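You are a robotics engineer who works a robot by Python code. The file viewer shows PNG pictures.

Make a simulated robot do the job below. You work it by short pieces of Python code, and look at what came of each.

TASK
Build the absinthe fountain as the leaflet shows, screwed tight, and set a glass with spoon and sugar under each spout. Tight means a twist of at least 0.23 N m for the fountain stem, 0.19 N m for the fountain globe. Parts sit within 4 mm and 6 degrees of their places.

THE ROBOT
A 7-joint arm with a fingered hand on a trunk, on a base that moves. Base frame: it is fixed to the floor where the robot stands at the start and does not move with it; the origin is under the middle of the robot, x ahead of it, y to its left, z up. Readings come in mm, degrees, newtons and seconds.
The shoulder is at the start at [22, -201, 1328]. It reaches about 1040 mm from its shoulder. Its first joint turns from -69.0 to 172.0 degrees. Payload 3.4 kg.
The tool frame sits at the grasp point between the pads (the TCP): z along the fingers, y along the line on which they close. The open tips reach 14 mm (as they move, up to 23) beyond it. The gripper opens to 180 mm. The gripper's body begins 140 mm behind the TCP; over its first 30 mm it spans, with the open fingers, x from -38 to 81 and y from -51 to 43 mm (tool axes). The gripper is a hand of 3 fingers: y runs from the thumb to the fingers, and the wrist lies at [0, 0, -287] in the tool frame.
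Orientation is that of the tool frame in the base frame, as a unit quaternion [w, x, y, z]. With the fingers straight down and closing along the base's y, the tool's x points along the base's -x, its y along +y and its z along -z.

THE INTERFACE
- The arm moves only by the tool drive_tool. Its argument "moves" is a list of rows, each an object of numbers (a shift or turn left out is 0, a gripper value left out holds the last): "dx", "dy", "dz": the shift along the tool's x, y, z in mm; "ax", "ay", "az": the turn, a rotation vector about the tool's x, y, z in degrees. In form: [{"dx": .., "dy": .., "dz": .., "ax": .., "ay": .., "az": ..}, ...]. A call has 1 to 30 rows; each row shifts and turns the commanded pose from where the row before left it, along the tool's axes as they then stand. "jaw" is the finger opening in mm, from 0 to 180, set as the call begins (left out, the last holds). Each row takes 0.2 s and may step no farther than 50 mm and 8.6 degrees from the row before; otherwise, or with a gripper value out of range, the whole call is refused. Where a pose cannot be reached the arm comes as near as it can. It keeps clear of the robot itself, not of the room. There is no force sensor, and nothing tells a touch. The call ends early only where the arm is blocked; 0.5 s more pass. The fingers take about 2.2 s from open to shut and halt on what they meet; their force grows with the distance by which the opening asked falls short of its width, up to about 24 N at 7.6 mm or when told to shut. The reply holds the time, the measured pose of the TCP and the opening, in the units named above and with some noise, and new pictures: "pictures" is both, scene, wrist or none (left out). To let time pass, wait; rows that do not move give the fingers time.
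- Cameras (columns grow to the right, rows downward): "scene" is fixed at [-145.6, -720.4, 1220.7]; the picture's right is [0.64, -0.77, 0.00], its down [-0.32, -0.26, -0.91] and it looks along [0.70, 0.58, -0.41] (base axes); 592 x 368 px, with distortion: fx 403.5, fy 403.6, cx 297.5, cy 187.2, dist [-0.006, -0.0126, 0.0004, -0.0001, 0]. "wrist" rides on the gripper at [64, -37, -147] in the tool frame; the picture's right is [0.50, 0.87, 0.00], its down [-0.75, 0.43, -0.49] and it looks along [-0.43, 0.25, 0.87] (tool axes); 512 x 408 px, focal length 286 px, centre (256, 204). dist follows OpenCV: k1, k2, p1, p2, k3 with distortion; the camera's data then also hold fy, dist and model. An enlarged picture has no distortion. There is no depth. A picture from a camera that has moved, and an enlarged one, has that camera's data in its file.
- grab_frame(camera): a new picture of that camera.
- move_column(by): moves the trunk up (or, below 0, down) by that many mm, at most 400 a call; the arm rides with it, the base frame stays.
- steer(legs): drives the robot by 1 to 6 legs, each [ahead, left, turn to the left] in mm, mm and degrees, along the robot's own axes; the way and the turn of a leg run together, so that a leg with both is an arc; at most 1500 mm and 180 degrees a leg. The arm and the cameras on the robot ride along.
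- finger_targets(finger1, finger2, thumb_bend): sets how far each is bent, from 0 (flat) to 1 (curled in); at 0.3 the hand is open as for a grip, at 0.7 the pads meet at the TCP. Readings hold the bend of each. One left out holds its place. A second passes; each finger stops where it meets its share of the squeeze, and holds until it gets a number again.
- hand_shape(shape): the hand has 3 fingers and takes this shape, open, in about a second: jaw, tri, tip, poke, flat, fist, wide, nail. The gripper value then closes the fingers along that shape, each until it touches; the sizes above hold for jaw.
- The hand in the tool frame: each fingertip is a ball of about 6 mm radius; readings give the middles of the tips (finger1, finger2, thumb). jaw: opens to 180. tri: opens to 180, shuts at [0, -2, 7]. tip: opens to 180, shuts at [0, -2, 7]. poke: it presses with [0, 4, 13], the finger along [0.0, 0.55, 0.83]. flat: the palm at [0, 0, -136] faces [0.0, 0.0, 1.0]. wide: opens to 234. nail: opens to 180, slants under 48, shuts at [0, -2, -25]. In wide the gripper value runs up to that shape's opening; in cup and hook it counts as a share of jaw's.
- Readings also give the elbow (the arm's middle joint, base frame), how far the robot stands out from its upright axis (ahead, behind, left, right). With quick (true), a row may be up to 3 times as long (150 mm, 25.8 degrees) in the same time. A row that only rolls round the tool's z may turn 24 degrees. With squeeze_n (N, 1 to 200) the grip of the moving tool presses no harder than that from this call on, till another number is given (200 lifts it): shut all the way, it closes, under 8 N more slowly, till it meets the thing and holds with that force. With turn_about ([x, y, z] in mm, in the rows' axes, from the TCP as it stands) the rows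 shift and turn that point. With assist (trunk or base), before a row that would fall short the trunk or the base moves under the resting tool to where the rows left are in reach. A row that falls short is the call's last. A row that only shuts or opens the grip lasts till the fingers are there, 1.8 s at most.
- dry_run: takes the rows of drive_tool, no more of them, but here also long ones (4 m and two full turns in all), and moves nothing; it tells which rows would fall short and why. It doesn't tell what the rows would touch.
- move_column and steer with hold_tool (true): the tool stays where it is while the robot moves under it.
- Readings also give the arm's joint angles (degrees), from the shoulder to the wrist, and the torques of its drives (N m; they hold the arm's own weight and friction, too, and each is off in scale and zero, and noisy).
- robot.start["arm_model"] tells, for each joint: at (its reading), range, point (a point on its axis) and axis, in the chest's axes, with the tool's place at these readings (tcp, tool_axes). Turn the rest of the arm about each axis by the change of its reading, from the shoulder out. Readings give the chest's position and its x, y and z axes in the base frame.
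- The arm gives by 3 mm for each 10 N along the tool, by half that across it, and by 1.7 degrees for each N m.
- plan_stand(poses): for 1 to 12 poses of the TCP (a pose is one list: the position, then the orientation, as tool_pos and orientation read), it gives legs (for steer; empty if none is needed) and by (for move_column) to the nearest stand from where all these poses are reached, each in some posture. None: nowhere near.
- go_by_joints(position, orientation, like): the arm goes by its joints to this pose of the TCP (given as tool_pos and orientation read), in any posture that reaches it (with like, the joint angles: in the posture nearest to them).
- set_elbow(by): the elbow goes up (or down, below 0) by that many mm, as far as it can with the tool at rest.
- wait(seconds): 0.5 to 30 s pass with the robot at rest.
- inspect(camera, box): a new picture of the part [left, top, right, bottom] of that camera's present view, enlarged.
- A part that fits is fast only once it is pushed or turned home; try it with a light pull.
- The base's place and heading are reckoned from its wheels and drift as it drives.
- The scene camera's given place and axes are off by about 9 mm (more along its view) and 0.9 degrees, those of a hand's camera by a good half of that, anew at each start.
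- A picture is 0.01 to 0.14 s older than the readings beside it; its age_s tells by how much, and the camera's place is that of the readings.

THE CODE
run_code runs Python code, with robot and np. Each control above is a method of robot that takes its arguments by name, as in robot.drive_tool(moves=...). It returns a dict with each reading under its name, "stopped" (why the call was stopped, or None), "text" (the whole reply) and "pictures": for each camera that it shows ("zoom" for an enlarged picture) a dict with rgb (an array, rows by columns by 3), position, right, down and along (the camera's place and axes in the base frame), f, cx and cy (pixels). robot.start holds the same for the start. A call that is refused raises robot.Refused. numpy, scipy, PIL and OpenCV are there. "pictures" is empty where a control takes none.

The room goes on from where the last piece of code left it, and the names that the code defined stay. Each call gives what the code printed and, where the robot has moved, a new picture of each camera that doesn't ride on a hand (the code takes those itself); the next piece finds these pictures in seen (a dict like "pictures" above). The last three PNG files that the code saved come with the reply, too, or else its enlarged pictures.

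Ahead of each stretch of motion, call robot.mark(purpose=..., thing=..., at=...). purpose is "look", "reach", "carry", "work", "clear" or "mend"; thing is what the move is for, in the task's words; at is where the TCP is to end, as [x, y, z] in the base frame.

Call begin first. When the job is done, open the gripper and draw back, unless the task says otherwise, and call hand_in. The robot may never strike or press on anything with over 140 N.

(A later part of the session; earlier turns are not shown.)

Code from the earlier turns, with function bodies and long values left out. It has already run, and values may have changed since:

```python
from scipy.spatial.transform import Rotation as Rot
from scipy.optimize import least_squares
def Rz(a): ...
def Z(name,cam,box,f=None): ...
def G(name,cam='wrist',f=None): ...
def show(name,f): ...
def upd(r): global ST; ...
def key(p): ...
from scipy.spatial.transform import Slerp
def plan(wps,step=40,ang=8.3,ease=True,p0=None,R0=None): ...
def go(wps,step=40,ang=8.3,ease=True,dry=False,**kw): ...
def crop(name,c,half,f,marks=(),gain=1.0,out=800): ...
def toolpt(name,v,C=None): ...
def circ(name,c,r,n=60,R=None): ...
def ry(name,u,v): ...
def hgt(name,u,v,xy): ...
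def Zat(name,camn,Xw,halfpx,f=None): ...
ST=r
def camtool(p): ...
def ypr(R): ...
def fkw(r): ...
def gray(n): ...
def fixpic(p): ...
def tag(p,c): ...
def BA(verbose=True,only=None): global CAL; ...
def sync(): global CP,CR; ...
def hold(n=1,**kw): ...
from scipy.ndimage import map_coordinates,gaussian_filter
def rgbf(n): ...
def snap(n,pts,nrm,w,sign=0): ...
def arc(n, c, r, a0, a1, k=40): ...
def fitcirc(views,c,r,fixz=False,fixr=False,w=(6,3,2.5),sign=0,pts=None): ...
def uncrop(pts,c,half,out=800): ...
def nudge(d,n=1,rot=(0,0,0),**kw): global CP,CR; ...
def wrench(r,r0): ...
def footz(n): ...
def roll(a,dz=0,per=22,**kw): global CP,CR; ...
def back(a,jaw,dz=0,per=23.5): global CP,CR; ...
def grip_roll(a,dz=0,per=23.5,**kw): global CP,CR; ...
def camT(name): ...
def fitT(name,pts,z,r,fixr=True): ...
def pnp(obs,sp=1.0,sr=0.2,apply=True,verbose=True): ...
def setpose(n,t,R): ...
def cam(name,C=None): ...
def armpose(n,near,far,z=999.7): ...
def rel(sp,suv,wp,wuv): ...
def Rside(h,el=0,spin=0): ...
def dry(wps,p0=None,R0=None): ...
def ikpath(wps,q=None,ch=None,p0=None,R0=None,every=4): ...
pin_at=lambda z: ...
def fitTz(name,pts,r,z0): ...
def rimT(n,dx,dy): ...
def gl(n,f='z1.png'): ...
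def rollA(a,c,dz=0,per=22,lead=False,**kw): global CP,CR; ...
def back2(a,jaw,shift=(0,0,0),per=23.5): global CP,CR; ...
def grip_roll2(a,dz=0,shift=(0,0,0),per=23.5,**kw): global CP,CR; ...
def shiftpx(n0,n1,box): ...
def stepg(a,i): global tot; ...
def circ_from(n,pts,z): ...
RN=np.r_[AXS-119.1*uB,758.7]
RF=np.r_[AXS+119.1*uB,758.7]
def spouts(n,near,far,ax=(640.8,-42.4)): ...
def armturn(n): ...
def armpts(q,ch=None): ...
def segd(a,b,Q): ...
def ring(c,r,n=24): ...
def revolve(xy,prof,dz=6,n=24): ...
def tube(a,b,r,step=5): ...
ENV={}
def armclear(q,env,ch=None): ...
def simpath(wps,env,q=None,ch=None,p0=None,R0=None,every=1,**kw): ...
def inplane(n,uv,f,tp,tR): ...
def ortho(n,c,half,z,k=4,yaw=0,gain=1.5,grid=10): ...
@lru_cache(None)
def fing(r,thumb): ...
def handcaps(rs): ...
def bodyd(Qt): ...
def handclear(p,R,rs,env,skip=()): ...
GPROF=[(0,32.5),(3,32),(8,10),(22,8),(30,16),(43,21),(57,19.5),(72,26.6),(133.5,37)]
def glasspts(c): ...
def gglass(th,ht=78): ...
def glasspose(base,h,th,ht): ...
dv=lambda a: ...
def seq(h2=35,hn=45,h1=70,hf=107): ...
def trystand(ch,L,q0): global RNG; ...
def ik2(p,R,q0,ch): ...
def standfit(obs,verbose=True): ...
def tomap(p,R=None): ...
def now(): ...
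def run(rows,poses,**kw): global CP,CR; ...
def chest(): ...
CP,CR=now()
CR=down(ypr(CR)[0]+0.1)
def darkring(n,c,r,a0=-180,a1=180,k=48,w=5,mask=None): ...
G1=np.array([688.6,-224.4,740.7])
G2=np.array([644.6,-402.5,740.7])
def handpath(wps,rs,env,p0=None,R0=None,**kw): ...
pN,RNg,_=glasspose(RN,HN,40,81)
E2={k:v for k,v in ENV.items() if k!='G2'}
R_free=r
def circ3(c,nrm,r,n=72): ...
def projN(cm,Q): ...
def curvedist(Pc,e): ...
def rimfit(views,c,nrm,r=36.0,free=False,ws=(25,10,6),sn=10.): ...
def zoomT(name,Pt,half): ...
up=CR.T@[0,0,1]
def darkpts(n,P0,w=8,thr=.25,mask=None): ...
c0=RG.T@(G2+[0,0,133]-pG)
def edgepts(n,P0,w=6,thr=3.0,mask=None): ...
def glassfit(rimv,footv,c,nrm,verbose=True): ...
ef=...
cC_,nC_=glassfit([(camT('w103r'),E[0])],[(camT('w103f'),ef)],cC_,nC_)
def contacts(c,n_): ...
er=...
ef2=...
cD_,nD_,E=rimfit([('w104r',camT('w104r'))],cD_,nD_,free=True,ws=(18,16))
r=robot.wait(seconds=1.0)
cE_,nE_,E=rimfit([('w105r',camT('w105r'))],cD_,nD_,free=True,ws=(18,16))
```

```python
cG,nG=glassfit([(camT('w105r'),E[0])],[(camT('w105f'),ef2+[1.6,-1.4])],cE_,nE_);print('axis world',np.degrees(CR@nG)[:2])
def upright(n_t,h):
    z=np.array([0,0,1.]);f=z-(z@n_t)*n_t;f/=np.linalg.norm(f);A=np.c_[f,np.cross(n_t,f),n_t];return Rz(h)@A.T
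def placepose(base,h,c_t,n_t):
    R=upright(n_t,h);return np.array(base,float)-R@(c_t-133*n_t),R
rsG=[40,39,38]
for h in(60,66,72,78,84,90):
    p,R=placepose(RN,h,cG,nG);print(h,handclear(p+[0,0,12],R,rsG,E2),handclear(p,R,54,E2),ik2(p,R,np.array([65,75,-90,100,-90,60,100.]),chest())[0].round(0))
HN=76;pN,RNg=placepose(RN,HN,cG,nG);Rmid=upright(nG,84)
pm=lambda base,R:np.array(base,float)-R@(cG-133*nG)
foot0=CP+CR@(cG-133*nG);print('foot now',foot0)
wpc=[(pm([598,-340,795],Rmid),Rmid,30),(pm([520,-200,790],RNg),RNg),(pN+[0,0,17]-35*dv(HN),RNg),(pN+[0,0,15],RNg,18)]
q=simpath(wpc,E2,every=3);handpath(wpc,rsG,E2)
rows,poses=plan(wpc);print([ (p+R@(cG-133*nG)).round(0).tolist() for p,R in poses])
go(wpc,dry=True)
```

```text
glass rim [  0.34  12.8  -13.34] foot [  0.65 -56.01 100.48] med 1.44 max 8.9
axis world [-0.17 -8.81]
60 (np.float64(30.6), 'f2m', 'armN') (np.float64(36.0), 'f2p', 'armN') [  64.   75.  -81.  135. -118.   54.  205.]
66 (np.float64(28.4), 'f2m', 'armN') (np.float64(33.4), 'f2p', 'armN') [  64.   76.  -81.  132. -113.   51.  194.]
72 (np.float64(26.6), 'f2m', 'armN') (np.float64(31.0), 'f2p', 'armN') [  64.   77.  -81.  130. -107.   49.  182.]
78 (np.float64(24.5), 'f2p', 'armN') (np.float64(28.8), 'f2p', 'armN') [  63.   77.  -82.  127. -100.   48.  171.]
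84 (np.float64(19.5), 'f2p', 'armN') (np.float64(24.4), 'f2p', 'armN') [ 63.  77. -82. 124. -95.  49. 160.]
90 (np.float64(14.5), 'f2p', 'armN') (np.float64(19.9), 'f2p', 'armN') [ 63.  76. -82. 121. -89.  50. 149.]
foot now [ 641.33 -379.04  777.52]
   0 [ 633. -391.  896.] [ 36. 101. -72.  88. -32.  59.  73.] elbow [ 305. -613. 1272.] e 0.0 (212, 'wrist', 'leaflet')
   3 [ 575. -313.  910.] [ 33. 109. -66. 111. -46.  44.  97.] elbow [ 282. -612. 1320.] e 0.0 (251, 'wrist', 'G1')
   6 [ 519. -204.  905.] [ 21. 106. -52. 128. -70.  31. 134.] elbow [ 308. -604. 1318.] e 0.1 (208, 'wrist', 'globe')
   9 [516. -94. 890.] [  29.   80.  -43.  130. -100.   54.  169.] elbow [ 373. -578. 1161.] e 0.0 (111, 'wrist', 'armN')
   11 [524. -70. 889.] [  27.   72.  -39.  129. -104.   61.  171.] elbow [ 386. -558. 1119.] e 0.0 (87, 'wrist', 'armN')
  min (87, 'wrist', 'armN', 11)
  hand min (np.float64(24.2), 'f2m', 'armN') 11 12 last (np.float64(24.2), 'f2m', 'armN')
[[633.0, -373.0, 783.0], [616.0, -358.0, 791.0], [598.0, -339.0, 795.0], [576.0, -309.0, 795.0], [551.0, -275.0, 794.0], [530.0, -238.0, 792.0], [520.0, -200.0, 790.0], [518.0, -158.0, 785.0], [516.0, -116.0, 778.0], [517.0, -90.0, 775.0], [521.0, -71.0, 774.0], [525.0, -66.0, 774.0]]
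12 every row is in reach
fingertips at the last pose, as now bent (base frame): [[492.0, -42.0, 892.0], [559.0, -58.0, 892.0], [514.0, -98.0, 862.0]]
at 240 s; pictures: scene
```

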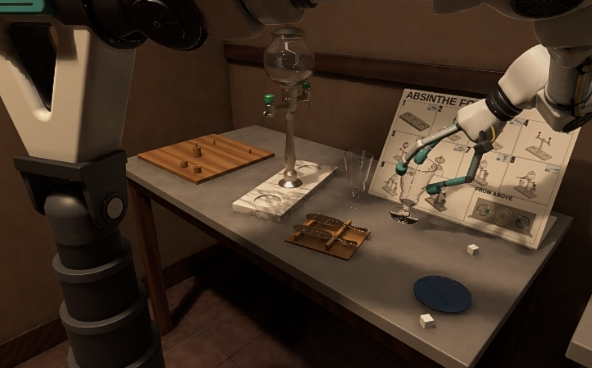

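```python
HN=82;pN,RNg=placepose(RN,HN,cG,nG);Rmid=upright(nG,86)
robot.mark(purpose='carry',thing='glass',at=[float(x) for x in pN])
wpc=[(pm([598,-340,795],Rmid),Rmid,30),(pm([524,-200,790],RNg),RNg,35),(pN+[0,0,19]-35*dv(HN),RNg,35),(pN+[0,0,15],RNg,18)]
q=simpath(wpc,E2,every=6);handpath(wpc,rsG,E2)
r=go(wpc);print(r['fingertips'])
G('w106full','wrist','a.png');zoomT('w106r',c0,90);zoomT('w106f',c0-131*nG,60);show('w106f','b.png')
Zat('s106f','scene',RN+[0,0,10],49,'c.png')
```

```text
0 [ 632. -391.  896.] [ 36. 101. -72.  88. -32.  59.  73.] elbow [ 306. -613. 1271.] e 0.0 (211, 'wrist', 'leaflet')
   6 [ 527. -224.  906.] [ 27. 106. -58. 124. -62.  37. 119.] elbow [ 301. -608. 1310.] e 0.0 (218, 'wrist', 'globe')
   12 [525. -70. 889.] [ 36.  74. -48. 126. -98.  58. 162.] elbow [ 394. -559. 1136.] e 0.0 (84, 'wrist', 'armN')
  min (84, 'wrist', 'armN', 12)
  hand min (np.float64(19.9), 'f2p', 'armN') 12 13 last (np.float64(19.9), 'f2p', 'armN')
t 243.2 stop None tcp [521.4, -68.3, 887.2] ypr [-7.61 -0.39 31.08] gap 65.4
  q [36.8, 72.8, -45.0, 126.9, -99.2, 61.0, 163.8] tau [10.28, 7.42, 6.86, 3.01, 1.31, -0.71, 0.05]
  err [ 0.54  1.44 -1.46] [-0.11 -0.24 -0.04] rows 13 elbow [395.2, -550.7, 1131.7]
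[[34.7, 20.5, 6.9], [-33.6, 20.3, 6.7], [-0.3, -36.6, 6.6]]
at 243 s; pictures: scene, a.png, b.png, c.png
```

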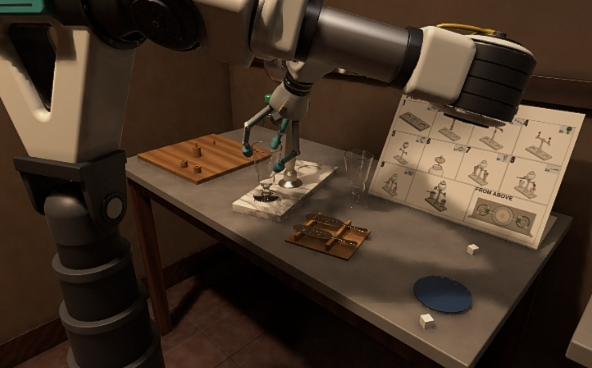

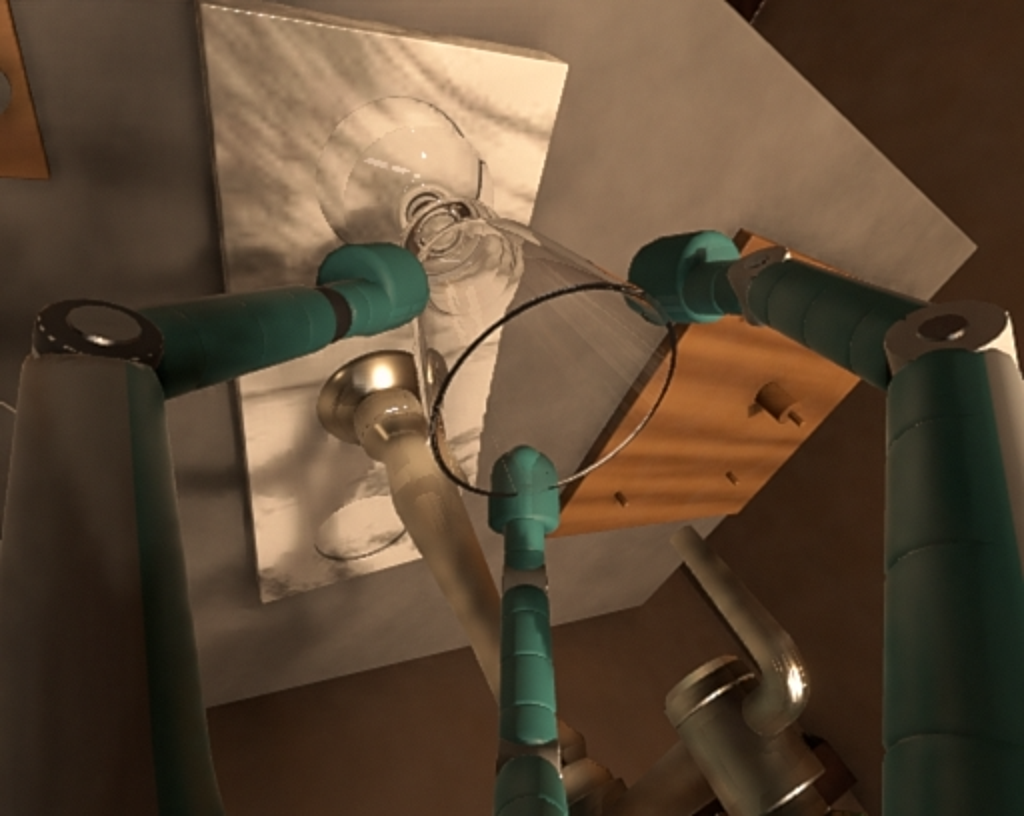

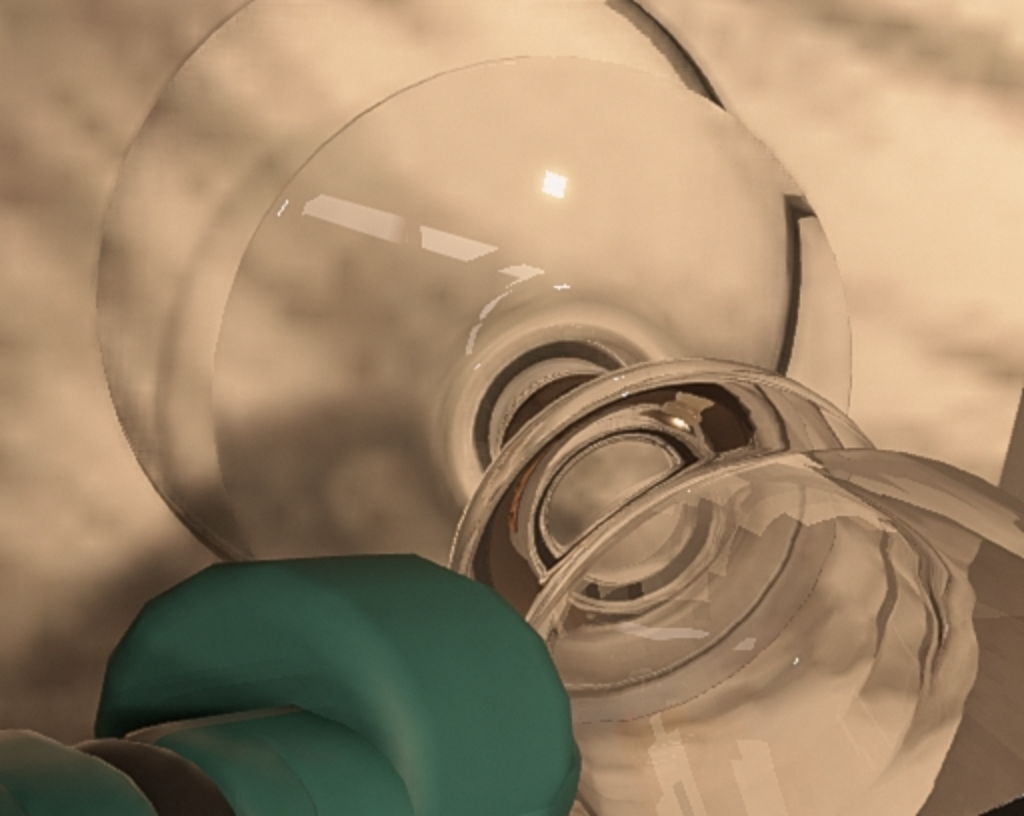

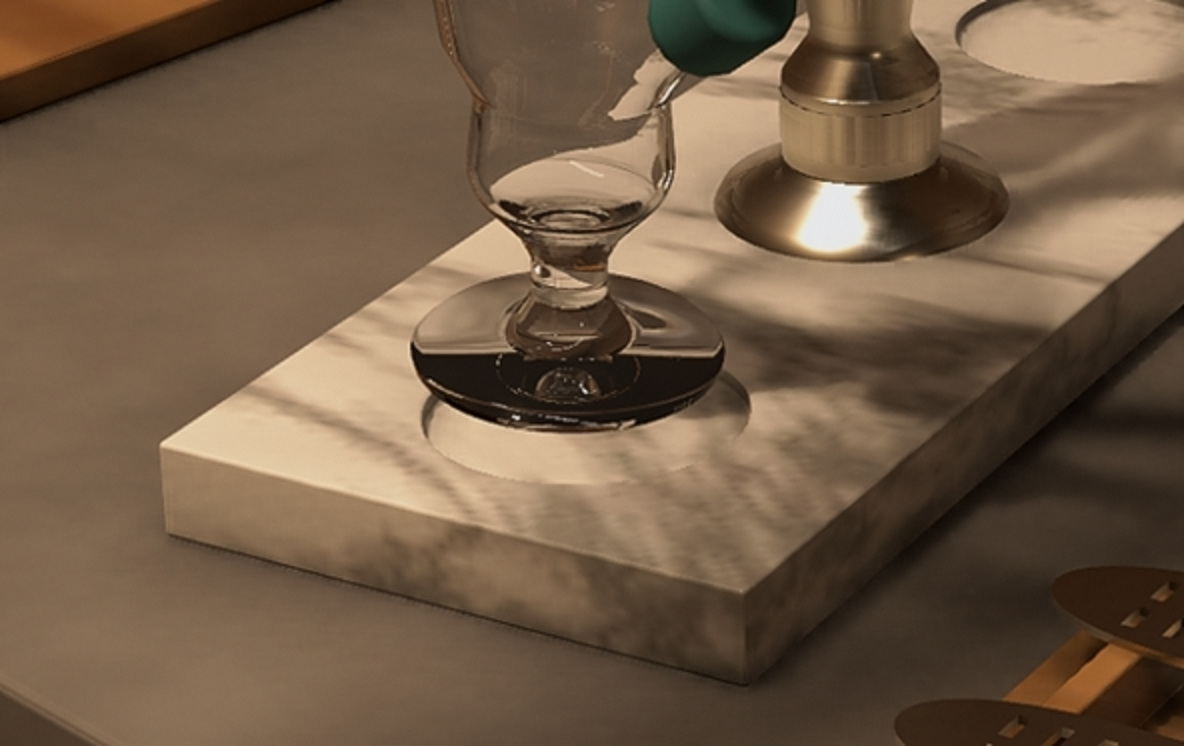

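```python
Z('w106g','wrist',(148,40,268,136),'a.png')
cF_,nF_,E=rimfit([('w106r',camT('w106r'))],cG,nG,free=True,ws=(30,18,16));print('rim only axis',np.degrees(CR@nF_)[:2])
crop('s106f',(580,380),200,'b.png',gain=1.3,out=1000)
Zat('s106r','scene',RN+[0,0,95],62,'c.png')
```

```text
rim [ -0.57  11.44 -11.75] tilt [5.12 0.1 ] n [55] rms 0.48
rim only axis [-0.59 -5.06]
at 243 s; pictures: a.png, b.png, c.png
```

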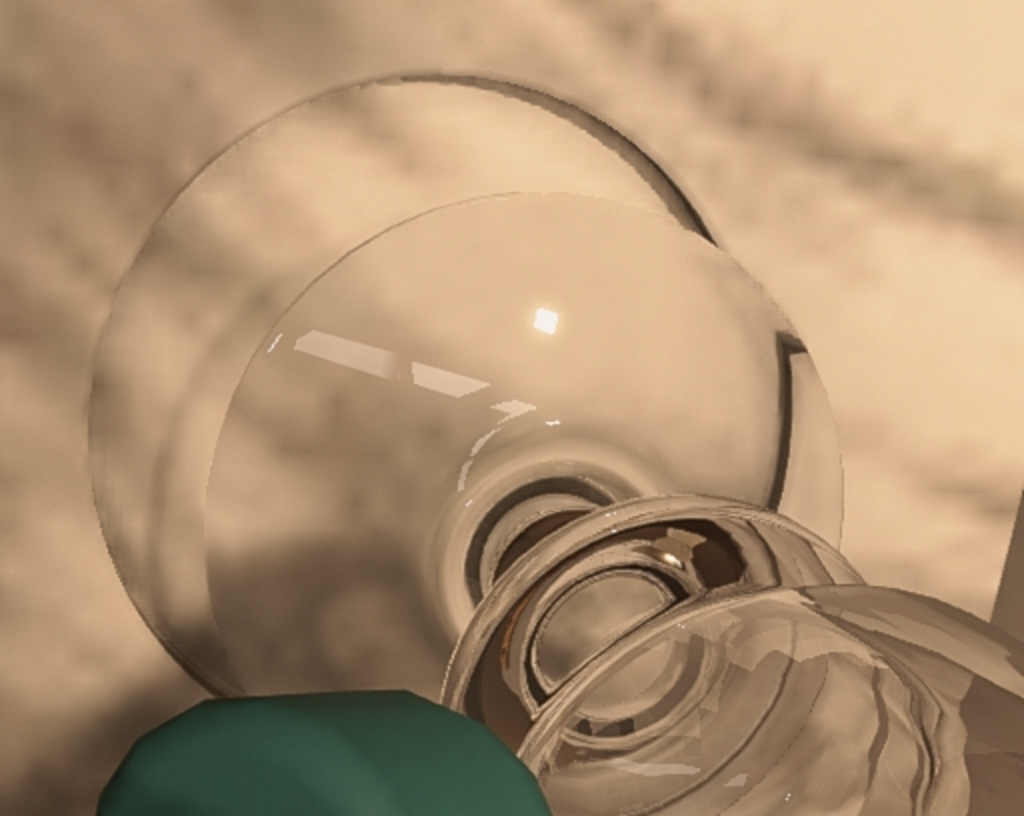

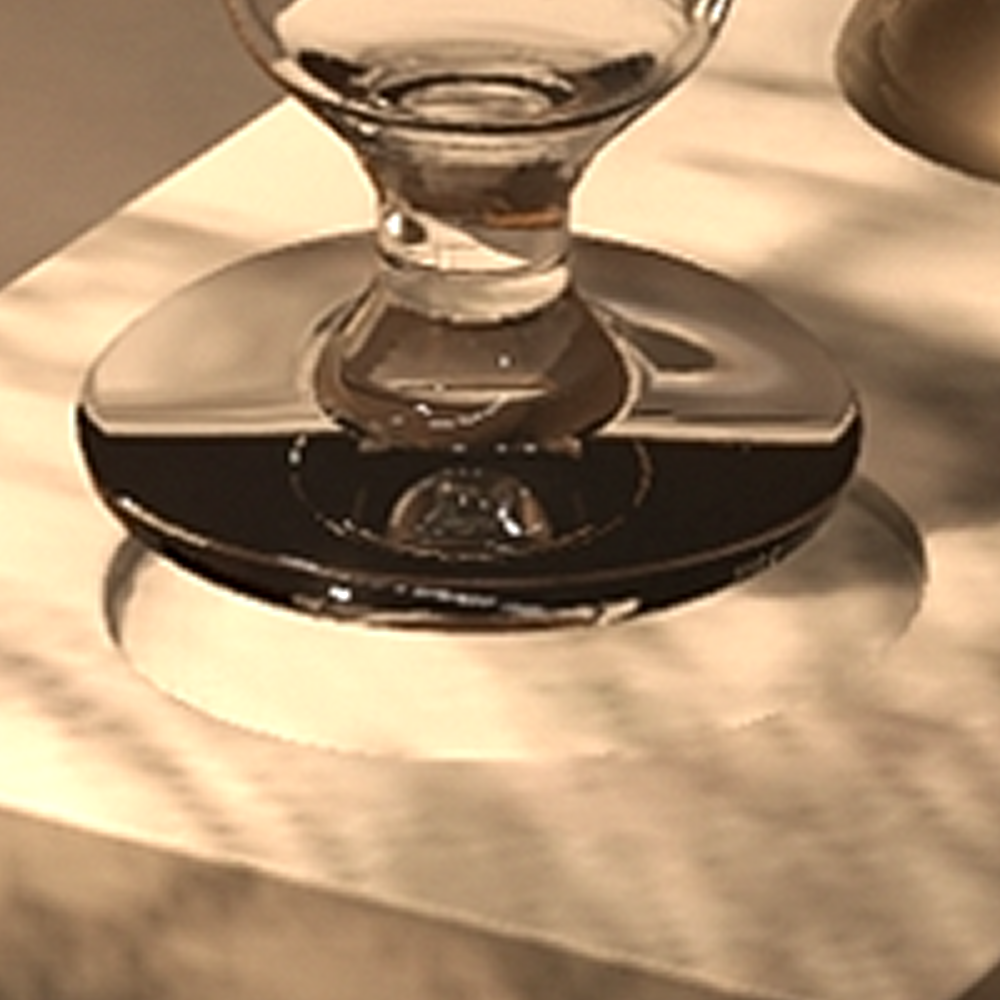

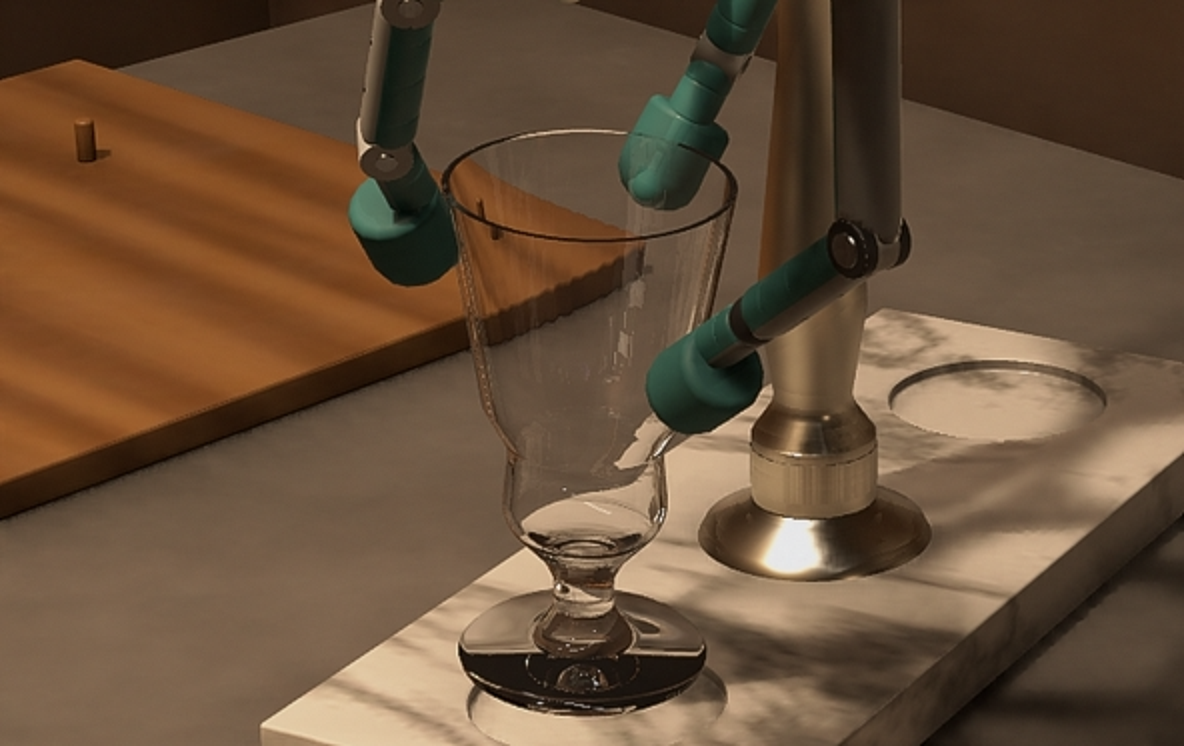

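```python
def camW(n,t,R):
    c=camT(n);return dict(position=t+R@c['position'],right=R@c['right'],down=R@c['down'],along=R@c['along'],f=c['f'],cx=c['cx'],cy=c['cy'])
def shifted(c,d): c=dict(c);c['position']=c['position']+d;return c
def jointglass(base,wrec,wfoot,wrim,srec,sfoot,srim,c_t,n_t):
    """each argument: (picture, points); w* wrist, s* scene. The recess pins each camera; returns the foot's centre and the axis in the map."""
    t,R=now();rc=np.r_[base[:2],761.7];c0_=t+R@c_t;n0=R@n_t
    def un(x):
        n_=np.array([np.radians(x[3]),np.radians(x[4]),1]);n_/=np.linalg.norm(n_);return x[:3],n_
    def f(x):
        ft,n_=un(x);r=[];cw=lambda n:camW(n,t+x[5:8],R);cs=lambda n:shifted(cam(n),x[8:11])
        for cm,rec,foot,rim,sg in((cw,wrec,wfoot,wrim,1.5),(cs,srec,sfoot,srim,1.0)):
            if rec: r.append(curvedist(projN(cm(rec[0]),circ3(rc,[0,0,1],33.9,360)),rec[1])/sg)
            if foot:
                # the foot's edge is a band 0..3 mm high: the outline is the outer hull of both circles
                a=projN(cm(foot[0]),circ3(ft+.3*n_,n_,32.5,360));b=projN(cm(foot[0]),circ3(ft+2.6*n_,n_,32.5,360));m=a.mean(0)
                da,db=curvedist(a,foot[1]),curvedist(b,foot[1]);s_=np.sign(curvedist(a,m[None]))[0];r.append(np.minimum(-s_*da,-s_*db)/sg)
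            if rim: r.append(curvedist(projN(cm(rim[0]),circ3(ft+133*n_,n_,36,360)),rim[1])/sg/2)
        return np.r_[np.concatenate(r),x[5:8]/2.,x[8:11]/1.5]
    s=least_squares(f,np.r_[c0_-133*n0,np.degrees(n0[:2]),np.zeros(6)],loss='soft_l1',max_nfev=60);ft,n_=un(s.x)
    print('  foot-recess',(ft-base).round(2),'tilt xy',s.x[3:5].round(2),'hand corr',s.x[5:8].round(1),'scene corr',s.x[8:].round(1),'med',np.median(np.abs(s.fun)).round(2))
    return ft,n_,t+s.x[5:8],R
wrec=np.array([(88,430),(108,312),(165,212),(255,128),(350,85),(440,70),(540,90),(630,142),(690,200),(716,243),(100,525),(135,605),(185,668)])
wfoot=np.array([(205,520),(215,440),(250,360),(310,285),(390,228),(460,201),(540,192),(620,202),(720,246),(800,335),(835,420),(844,490),(212,620)])
srec=uncrop([(103,600),(112,560),(120,648),(180,708),(300,748),(450,760),(620,750),(880,657),(922,600),(927,565),(905,515),(865,482)],(580,380),200,1000)
sfoot=uncrop([(77,425),(100,355),(200,275),(330,234),(620,243),(760,298),(840,370),(863,430),(835,510),(720,592),(600,625),(470,632),(300,610),(160,548),(95,480)],(580,380),200,1000)
srim=np.array([(446,187),(480,150),(585,130),(730,172),(735,190),(700,222),(600,240),(490,223)])
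ft,n_,th_,Rh=jointglass(RN,('w106g',wrec),('w106g',wfoot),('w106r',E[0]),('s106f',srec),('s106f',sfoot),('s106r',srim),cF_,nF_)
```

```text
foot-recess [ 3.74  8.45 11.98] tilt xy [-0.47 -4.36] hand corr [ 1.9 -1.9 -0.6] scene corr [ 6.4  5.2 -2.5] med 0.7
at 243 s; pictures: none, as the robot has not moved
```

```python
def rightit(ft,n_,th_,Rh,target):
    ax=np.cross(n_,[0,0,1]);dR=Rot.from_rotvec(ax/np.linalg.norm(ax)*np.arccos(n_[2])).as_matrix()
    t_new=np.array(target,float)+dR@(th_-ft);return CP+(t_new-th_),dR@CR
p1,R1=rightit(ft,n_,th_,Rh,RN+[0,0,7.0]);print(p1-CP,handclear(p1,R1,[40,39,37],E2),handclear(p1-[0,0,7],R1,52,E2))
q=simpath([(p1,R1,4)],E2,every=9,ang=1.5)
r=go([(p1,R1,4)],ang=1.5);print(r['fingertips'])
G('w107full','wrist');zoomT('w107r',c0,90);Z('w107g','wrist',(148,40,268,136),'a.png')
cF_,nF_,E=rimfit([('w107r',camT('w107r'))],cF_,nF_,free=True,ws=(25,18,16));print('rim only axis',np.degrees(CR@nF_)[:2])
Zat('s107f','scene',RN+[0,0,10],49);crop('s107f',(580,380),200,'b.png',gain=1.3,out=1000);Zat('s107r','scene',RN+[0,0,95],62,'c.png')
```

```text
[-2.78  0.38 -4.32] (np.float64(15.4), 'f2p', 'armN') (np.float64(17.8), 'f2p', 'armN')
   0 [524. -70. 888.] [ 35.  74. -46. 126. -98.  60. 163.] elbow [ 395. -556. 1131.] e 0.0 (83, 'wrist', 'armN')
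   3 [522. -70. 884.] [  37.   71.  -47.  126. -101.   66.  166.] elbow [ 407. -543. 1119.] e 0.0 (73, 'wrist', 'armN')
  min (73, 'wrist', 'armN', 3)
t 244.3 stop None tcp [519.1, -68.7, 882.4] ypr [-7.81 -0.15 26.66] gap 65.4
  q [40.1, 69.1, -46.0, 126.7, -101.9, 68.6, 167.2] tau [10.68, 6.67, 6.78, 3.05, 1.09, -0.63, 0.15]
  err [ 1.01  0.66 -1.94] [-0.1   0.12 -0.26] rows 4 elbow [409.5, -538.6, 1116.0]
[[34.7, 20.5, 6.9], [-33.6, 20.3, 6.7], [-0.3, -36.6, 6.6]]
  rim [ -0.44  11.1  -11.82] tilt [0.7 0. ] n [58] rms 0.5
rim only axis [-0.21 -1.42]
at 244 s; pictures: scene, a.png, b.png, c.png
```

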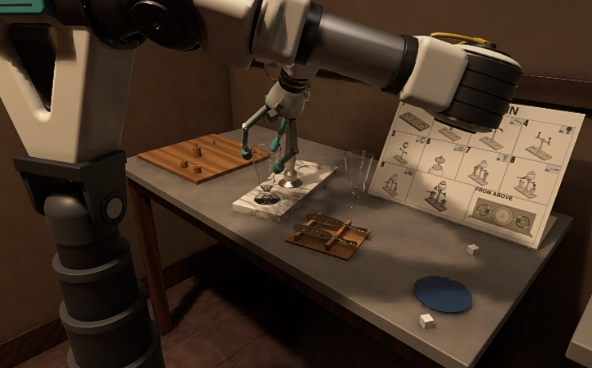

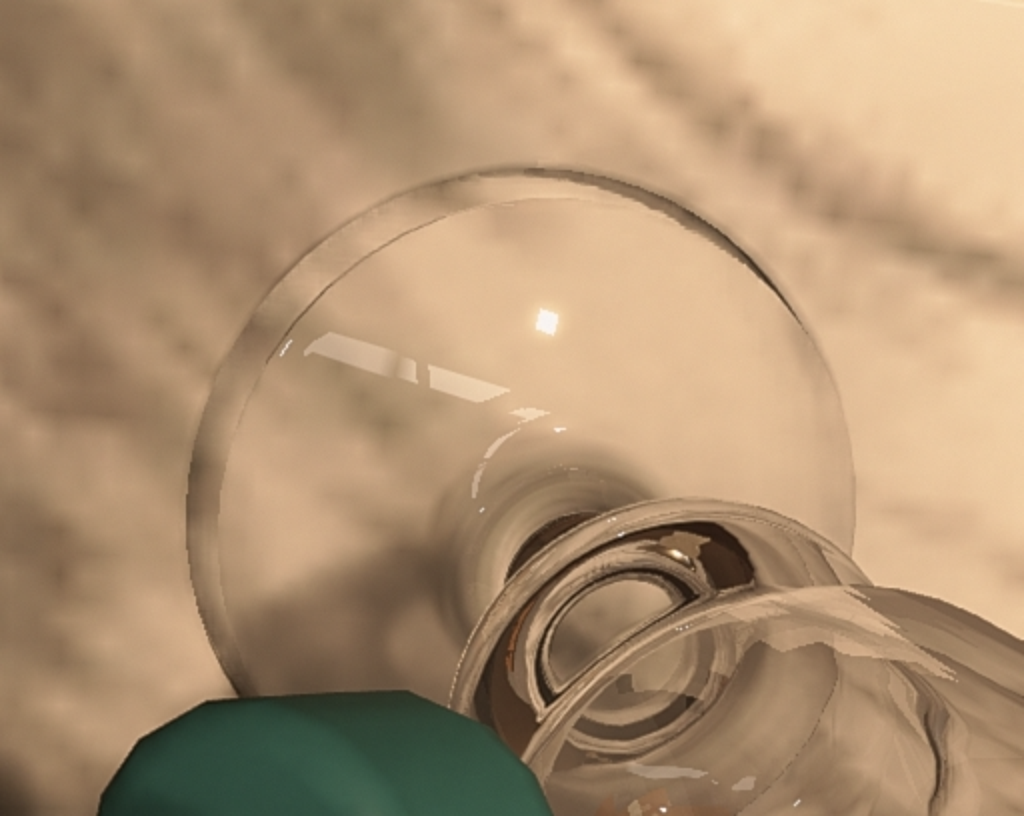

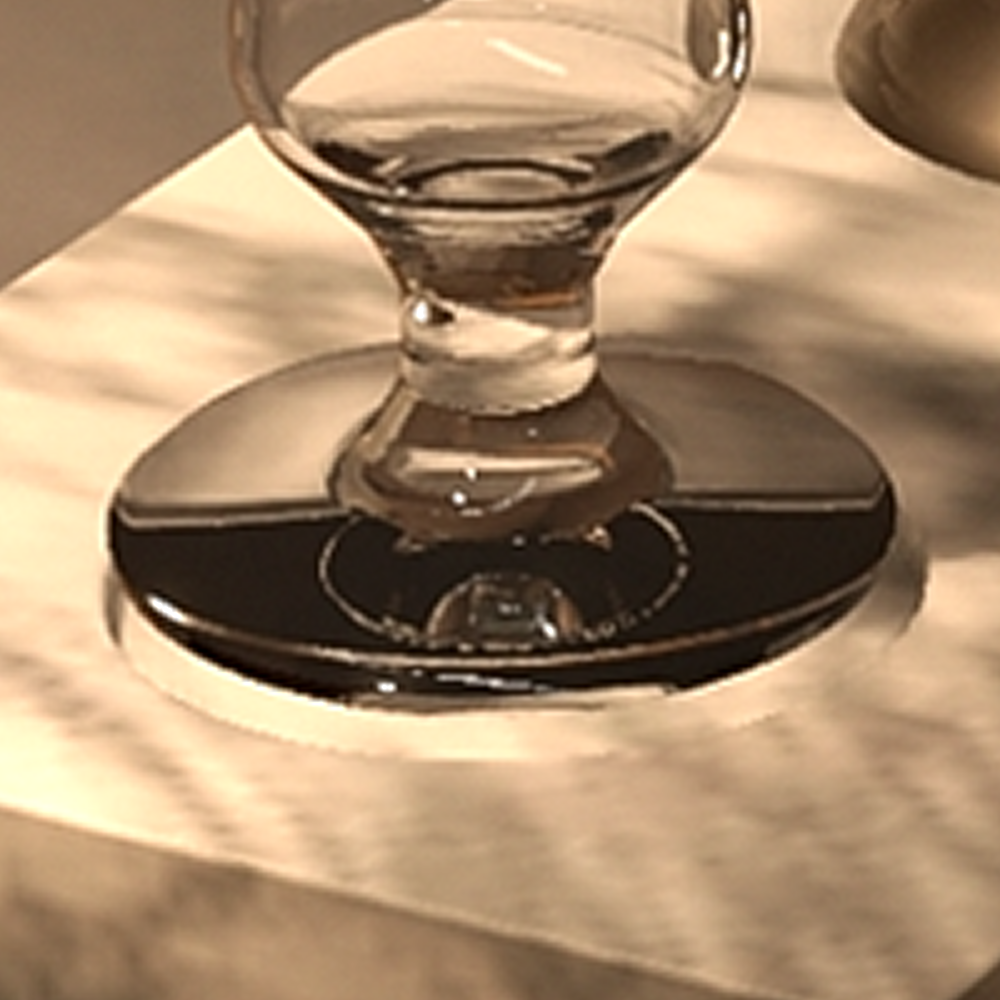

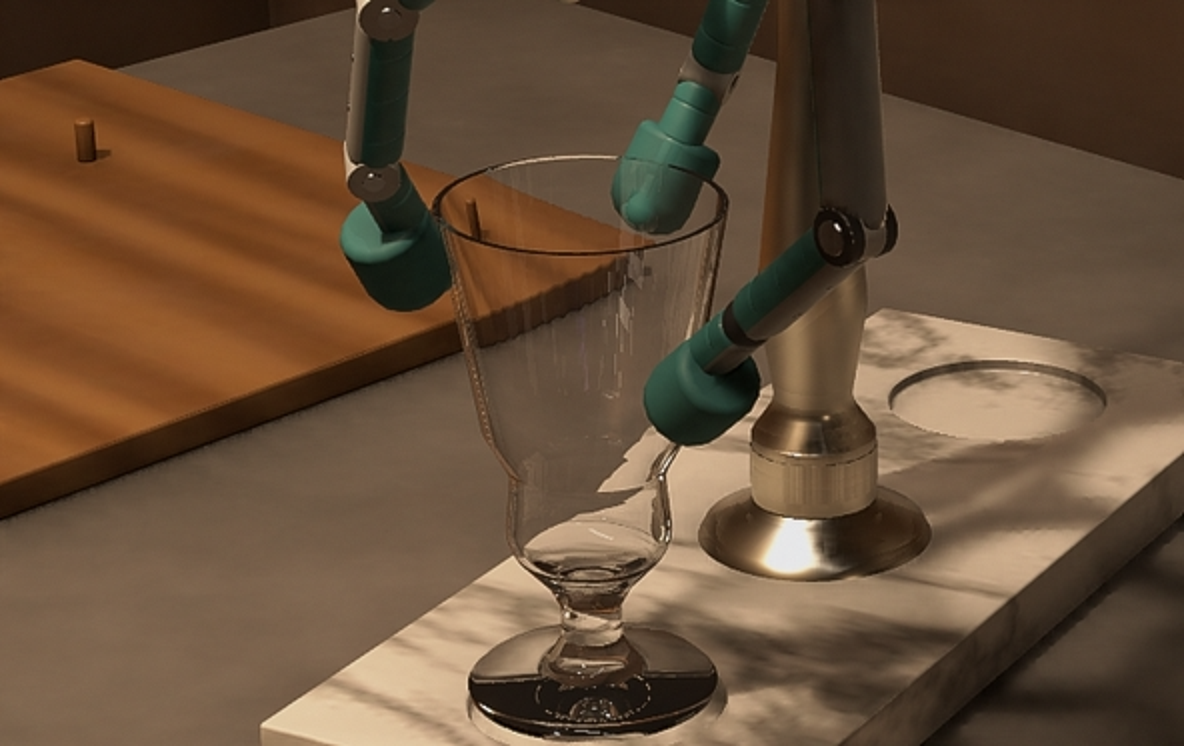

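```python
wrec=np.array([(186,510),(196,435),(218,368),(270,290),(350,222),(440,180),(540,165),(630,181),(720,228),(790,297),(192,580),(212,645),(238,692)])
wfoot=np.array([(218,520),(230,440),(267,362),(325,290),(400,237),(470,207),(550,197),(630,207),(730,252),(806,331),(845,420),(856,495),(226,620)])
sfoot=uncrop([(108,530),(135,465),(230,385),(360,345),(660,350),(790,397),(870,465),(895,520),(870,590),(760,667),(640,700),(500,712),(340,700),(200,650),(125,585)],(580,380),200,1000)
srec2=srec[[0,2,3,4,5,6,7,8,9]]
srim=np.array([(437,210),(470,177),(575,157),(720,190),(725,207),(690,237),(590,254),(480,241)])
ft,n_,th_,Rh=jointglass(RN,('w107g',wrec),('w107g',wfoot),('w107r',E[0]),('s107f',srec2),('s107f',sfoot),('s107r',srim),cF_,nF_)
```

```text
foot-recess [-0.13  0.86  6.81] tilt xy [ 0.27 -0.76] hand corr [ 1.9 -1.8 -0.1] scene corr [ 5.5  4.  -1.8] med 0.58
at 244 s; pictures: none, as the robot has not moved
```

```python
r=go([(CP+[0.1,-0.9,-2.5],None,3),(CP+[0.1,-1.0,-7.0],None,3)],ease=False);print(r['fingertips'],wrench(r,R_free)[1])
G('w108full','wrist');Z('w108g','wrist',(148,40,268,136),'a.png')
Zat('s108f','scene',RN+[0,0,10],49);crop('s108f',(580,380),200,'b.png',gain=1.3,out=1000)
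```

```text
t 245.3 stop None tcp [520.2, -71.9, 876.7] ypr [-7.81 -0.15 26.66] gap 65.4
  q [39.3, 69.4, -46.2, 126.4, -102.2, 67.8, 166.7] tau [9.96, 6.64, 6.64, 2.97, 1.13, -0.79, 0.06]
  err [ 2.   -1.54 -0.64] [-0.1   0.12 -0.26] rows 3 elbow [406.0, -540.1, 1116.1]
[[34.7, 20.5, 6.9], [-33.6, 20.3, 6.7], [-0.3, -36.6, 6.6]] [ 0.95 -6.05 -1.15]
at 245 s; pictures: scene, a.png, b.png
```

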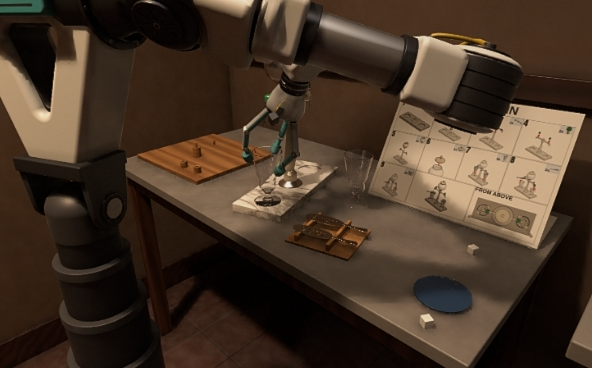

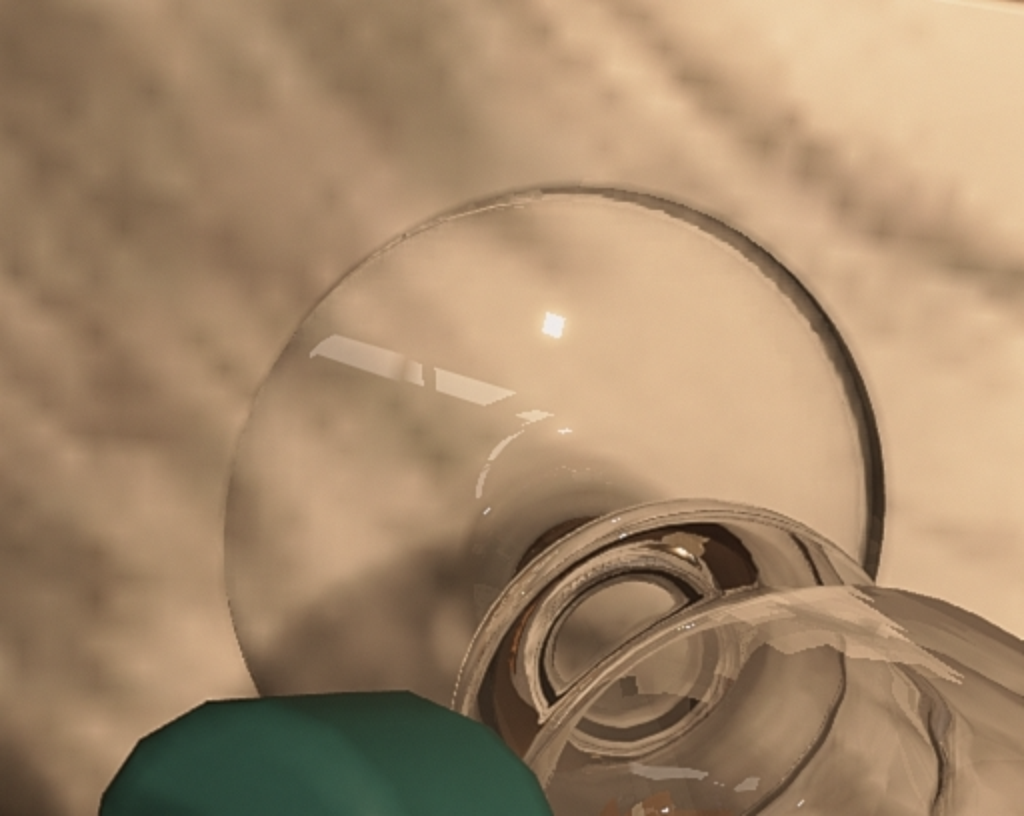

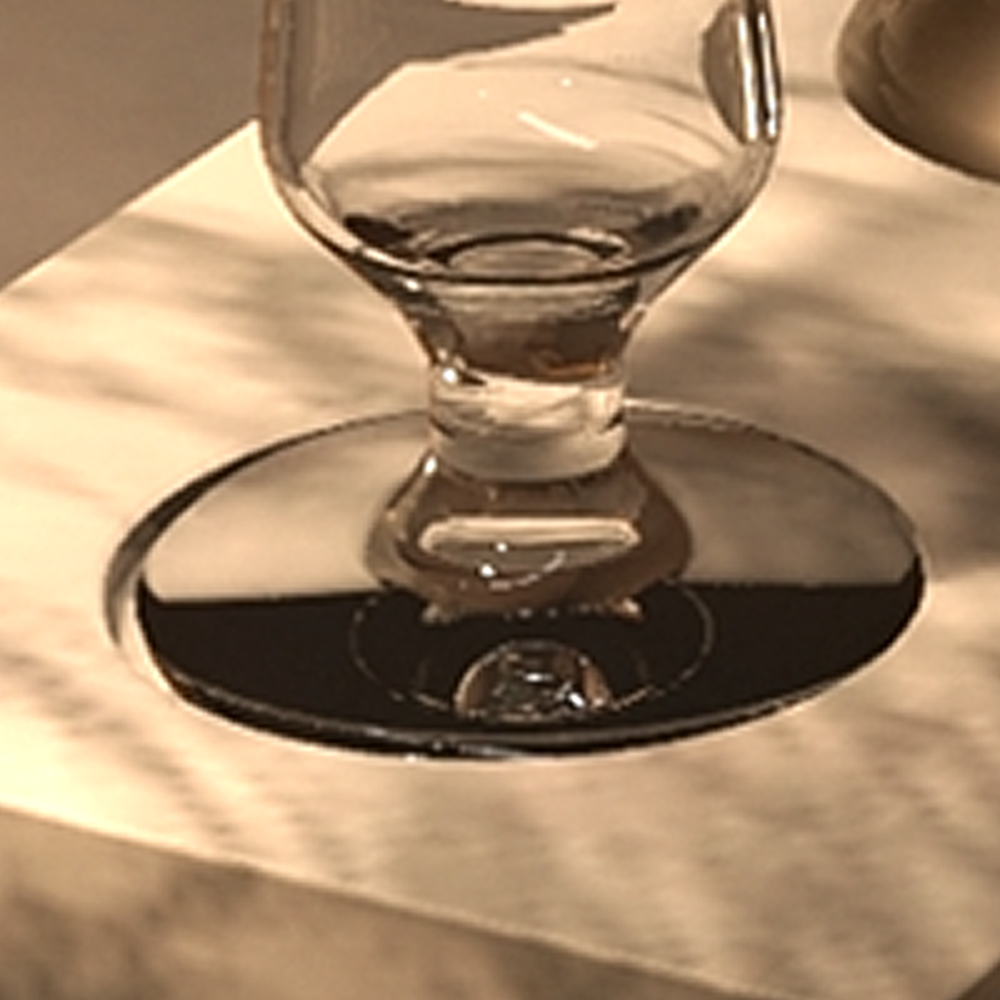

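```python
TH=26;HT=94
for h in(120,128,135,142,150):
    p,R,rr=glasspose(RF,h,TH,HT);p2,R2,_=glasspose(RF,h,22,98)
    q,e=ik2(p,R,np.array([65,45,-90,60,-70,60,30.]),chest())
    print(h,handclear(p+[0,0,14],R,rr,E2 if 0 else {k:v for k,v in ENV.items() if k[0]!='G'}),handclear(p2+[0,0,10],R2,rr,{k:v for k,v in ENV.items() if k[0]!='G'}),q.round(0),round(e,1),armclear(q,ENV)[0])
ENV['G2']=glasspts(RN)
H1=125;HF=138
pG,RG,rG=glasspose(G1,H1,TH,HT);pre=pG-55*RG[:,2];print(pG,rG)
P0=CP+[-0.5,0.7,-0.8];R0=CR;zt=R0[:,2]
S=Slerp([0,1],Rot.from_matrix([R0,RG]))
wpr=[(P0-30*dv(82)+[0,0,14],R0,18),(P0-95*dv(82)+[5,0,50],S(.12).as_matrix()),(np.array([660,-262,945.]),S(.75).as_matrix()),(pre,RG,25)]
q=simpath(wpr,ENV,p0=P0,every=3);handpath(wpr,56,ENV,p0=P0)
rows,poses=plan(wpr,p0=P0);print([handclear(p,R,56,ENV) for p,R in poses])
handpath([(pG,RG)],56,ENV,p0=pre,R0=RG,step=8)
```

```text
120 (np.float64(9.9), 'f1p', 'armF') (np.float64(5.7), 'f1p', 'armF') [ 73.  41. -78.  56. -75.  82.  92.] 0.0 (53, 'wrist', 'armF')
128 (np.float64(16.6), 'f1p', 'armF') (np.float64(12.3), 'f1p', 'armF') [ 74.  38. -78.  51. -75.  87.  83.] 0.0 (55, 'wrist', 'armF')
135 (np.float64(22.2), 'f1p', 'armF') (np.float64(17.8), 'f1p', 'armF') [ 75.  35. -78.  46. -76.  90.  74.] 0.0 (56, 'wrist', 'armF')
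142 (np.float64(25.6), 'f1m', 'armF') (np.float64(22.1), 'f1p', 'armF') [ 76.  31. -78.  41. -77.  94.  66.] 0.0 (57, 'wrist', 'armF')
150 (np.float64(28.4), 'f1m', 'armF') (np.float64(24.6), 'body', 'armF') [ 77.  28. -78.  34. -79.  98.  57.] 0.0 (58, 'wrist', 'armF')
[ 689.83 -226.15  858.43] 39.77469025175874
   0 [520. -75. 878.] [  36.   72.  -47.  126. -101.   65.  165.] elbow [ 402. -548. 1122.] e 0.0 (76, 'wrist', 'armN')
   3 [ 513. -153.  922.] [ 34.  91. -47. 128. -82.  56. 146.] elbow [ 346. -597. 1226.] e 0.0 (146, 'wrist', 'globe')
   6 [ 587. -236.  941.] [ 37.  90. -46. 107. -67.  71. 108.] elbow [ 348. -596. 1225.] e 0.0 (189, 'wrist', 'globe')
   9 [ 680. -260.  937.] [ 50.  71. -46.  80. -76.  94.  87.] elbow [ 424. -539. 1147.] e 0.0 (157, 'wrist', 'leaflet')
   11 [ 704. -246.  908.] [ 53.  64. -49.  71. -81.  97.  78.] elbow [ 452. -506. 1125.] e 0.0 (114, 'wrist', 'leaflet')
  min (76, 'wrist', 'armN', 0)
  hand min (np.float64(2.5), 'f2d', 'G2') 1 12 last (np.float64(30.3), 'thd', 'G1')
[(np.float64(6.8), 'f2d', 'G2'), (np.float64(2.5), 'f2d', 'G2'), (np.float64(13.8), 'f2d', 'G2'), (np.float64(45.1), 'f2d', 'G2'), (np.float64(68.2), 'f2d', 'G2'), (np.float64(92.6), 'f2d', 'G1'), (np.float64(72.3), 'f2d', 'G1'), (np.float64(57.2), 'thd', 'G1'), (np.float64(53.2), 'thd', 'G1'), (np.float64(46.0), 'thd', 'G1'), (np.float64(34.8), 'thd', 'G1'), (np.float64(30.3), 'thd', 'G1')]
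  hand min (np.float64(9.4), 'f1d', 'G1') 5 8 last (np.float64(13.1), 'f2d', 'G1')
at 245 s; pictures: none, as the robot has not moved
```

```python
pa=RN+[0.3,-0.4,0]-CR@(cF_-133*nF_)*1.0;pa=RN+[0.3,-0.4,0]+(th_-ft);print(pa,P0)
for rr in(56,62,68):
    for el in(20,30,40,50):
        for dh in(0,-12):
            d=-dv(82+dh)*np.cos(np.radians(el))+[0,0,np.sin(np.radians(el))]
            o=[handclear(pa+d*s,CR,rr,ENV) for s in range(0,70,7)];print(rr,el,dh,min(o),end=' | ')
        print()
```

```text
[525.06 -72.14 875.51] [521.32 -70.03 876.54]
56 20 0 (np.float64(4.4), 'f1d', 'G2') | 56 20 -12 (np.float64(0.8), 'f2d', 'G2') | 
56 30 0 (np.float64(4.1), 'f1d', 'G2') | 56 30 -12 (np.float64(2.3), 'f2d', 'G2') | 
56 40 0 (np.float64(4.8), 'f1d', 'G2') | 56 40 -12 (np.float64(3.8), 'f2d', 'G2') | 
56 50 0 (np.float64(5.8), 'f1d', 'G2') | 56 50 -12 (np.float64(5.9), 'f2d', 'G2') | 
62 20 0 (np.float64(9.5), 'f1d', 'G2') | 62 20 -12 (np.float64(5.7), 'f2d', 'G2') | 
62 30 0 (np.float64(9.7), 'f1d', 'G2') | 62 30 -12 (np.float64(8.1), 'f2d', 'G2') | 
62 40 0 (np.float64(10.7), 'f1d', 'G2') | 62 40 -12 (np.float64(9.6), 'f2d', 'G2') | 
62 50 0 (np.float64(11.5), 'f1d', 'G2') | 62 50 -12 (np.float64(11.8), 'f2d', 'G2') | 
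68 20 0 (np.float64(14.7), 'f1d', 'G2') | 68 20 -12 (np.float64(10.4), 'f2d', 'G2') | 
68 30 0 (np.float64(15.3), 'f1d', 'G2') | 68 30 -12 (np.float64(12.9), 'f2d', 'G2') | 
68 40 0 (np.float64(16.7), 'f1d', 'G2') | 68 40 -12 (np.float64(15.2), 'f2d', 'G2') | 
68 50 0 (np.float64(17.3), 'f1d', 'G2') | 68 50 -12 (np.float64(17.7), 'f2d', 'G2') |
at 245 s; pictures: none, as the robot has not moved
```

```python
r=go([(CP+[-0.6,0.7,-0.8],None,3)],ease=False)
robot.mark(purpose='clear',thing='glass',at=[float(x) for x in CP-45*dv(82)+[0,0,45]])
r=hold(1,jaw=116)
G('w109full','wrist','a.png')
Zat('s109f','scene',RN+[0,0,10],49);crop('s109f',(580,380),200,'b.png',gain=1.3,out=1000);Zat('s109r','scene',RN+[0,0,95],62,'c.png')
```

```text
t 246.4 stop None tcp [520.0, -69.8, 875.6] ypr [-7.81 -0.15 26.66] gap 65.4
  q [39.2, 69.1, -46.3, 126.4, -102.5, 67.8, 166.8] tau [9.47, 6.7, 6.3, 3.34, 0.98, -0.49, 0.14]
  err [ 2.41 -0.14 -0.94] [-0.1   0.12 -0.26] rows 1 elbow [408.6, -539.8, 1116.0]
t 248.0 stop None tcp [519.1, -70.8, 874.8] ypr [-7.81 -0.15 26.66] gap 115.6
  q [39.1, 69.1, -46.3, 126.4, -102.6, 67.7, 166.8] tau [9.65, 6.79, 6.35, 2.87, 0.93, -0.31, 0.1]
  tips [[54.5, 32.0, 7.9], [-56.1, 31.7, 7.2], [0.2, -63.6, 7.3]]
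at 248 s; pictures: scene, a.png, b.png, c.png
```

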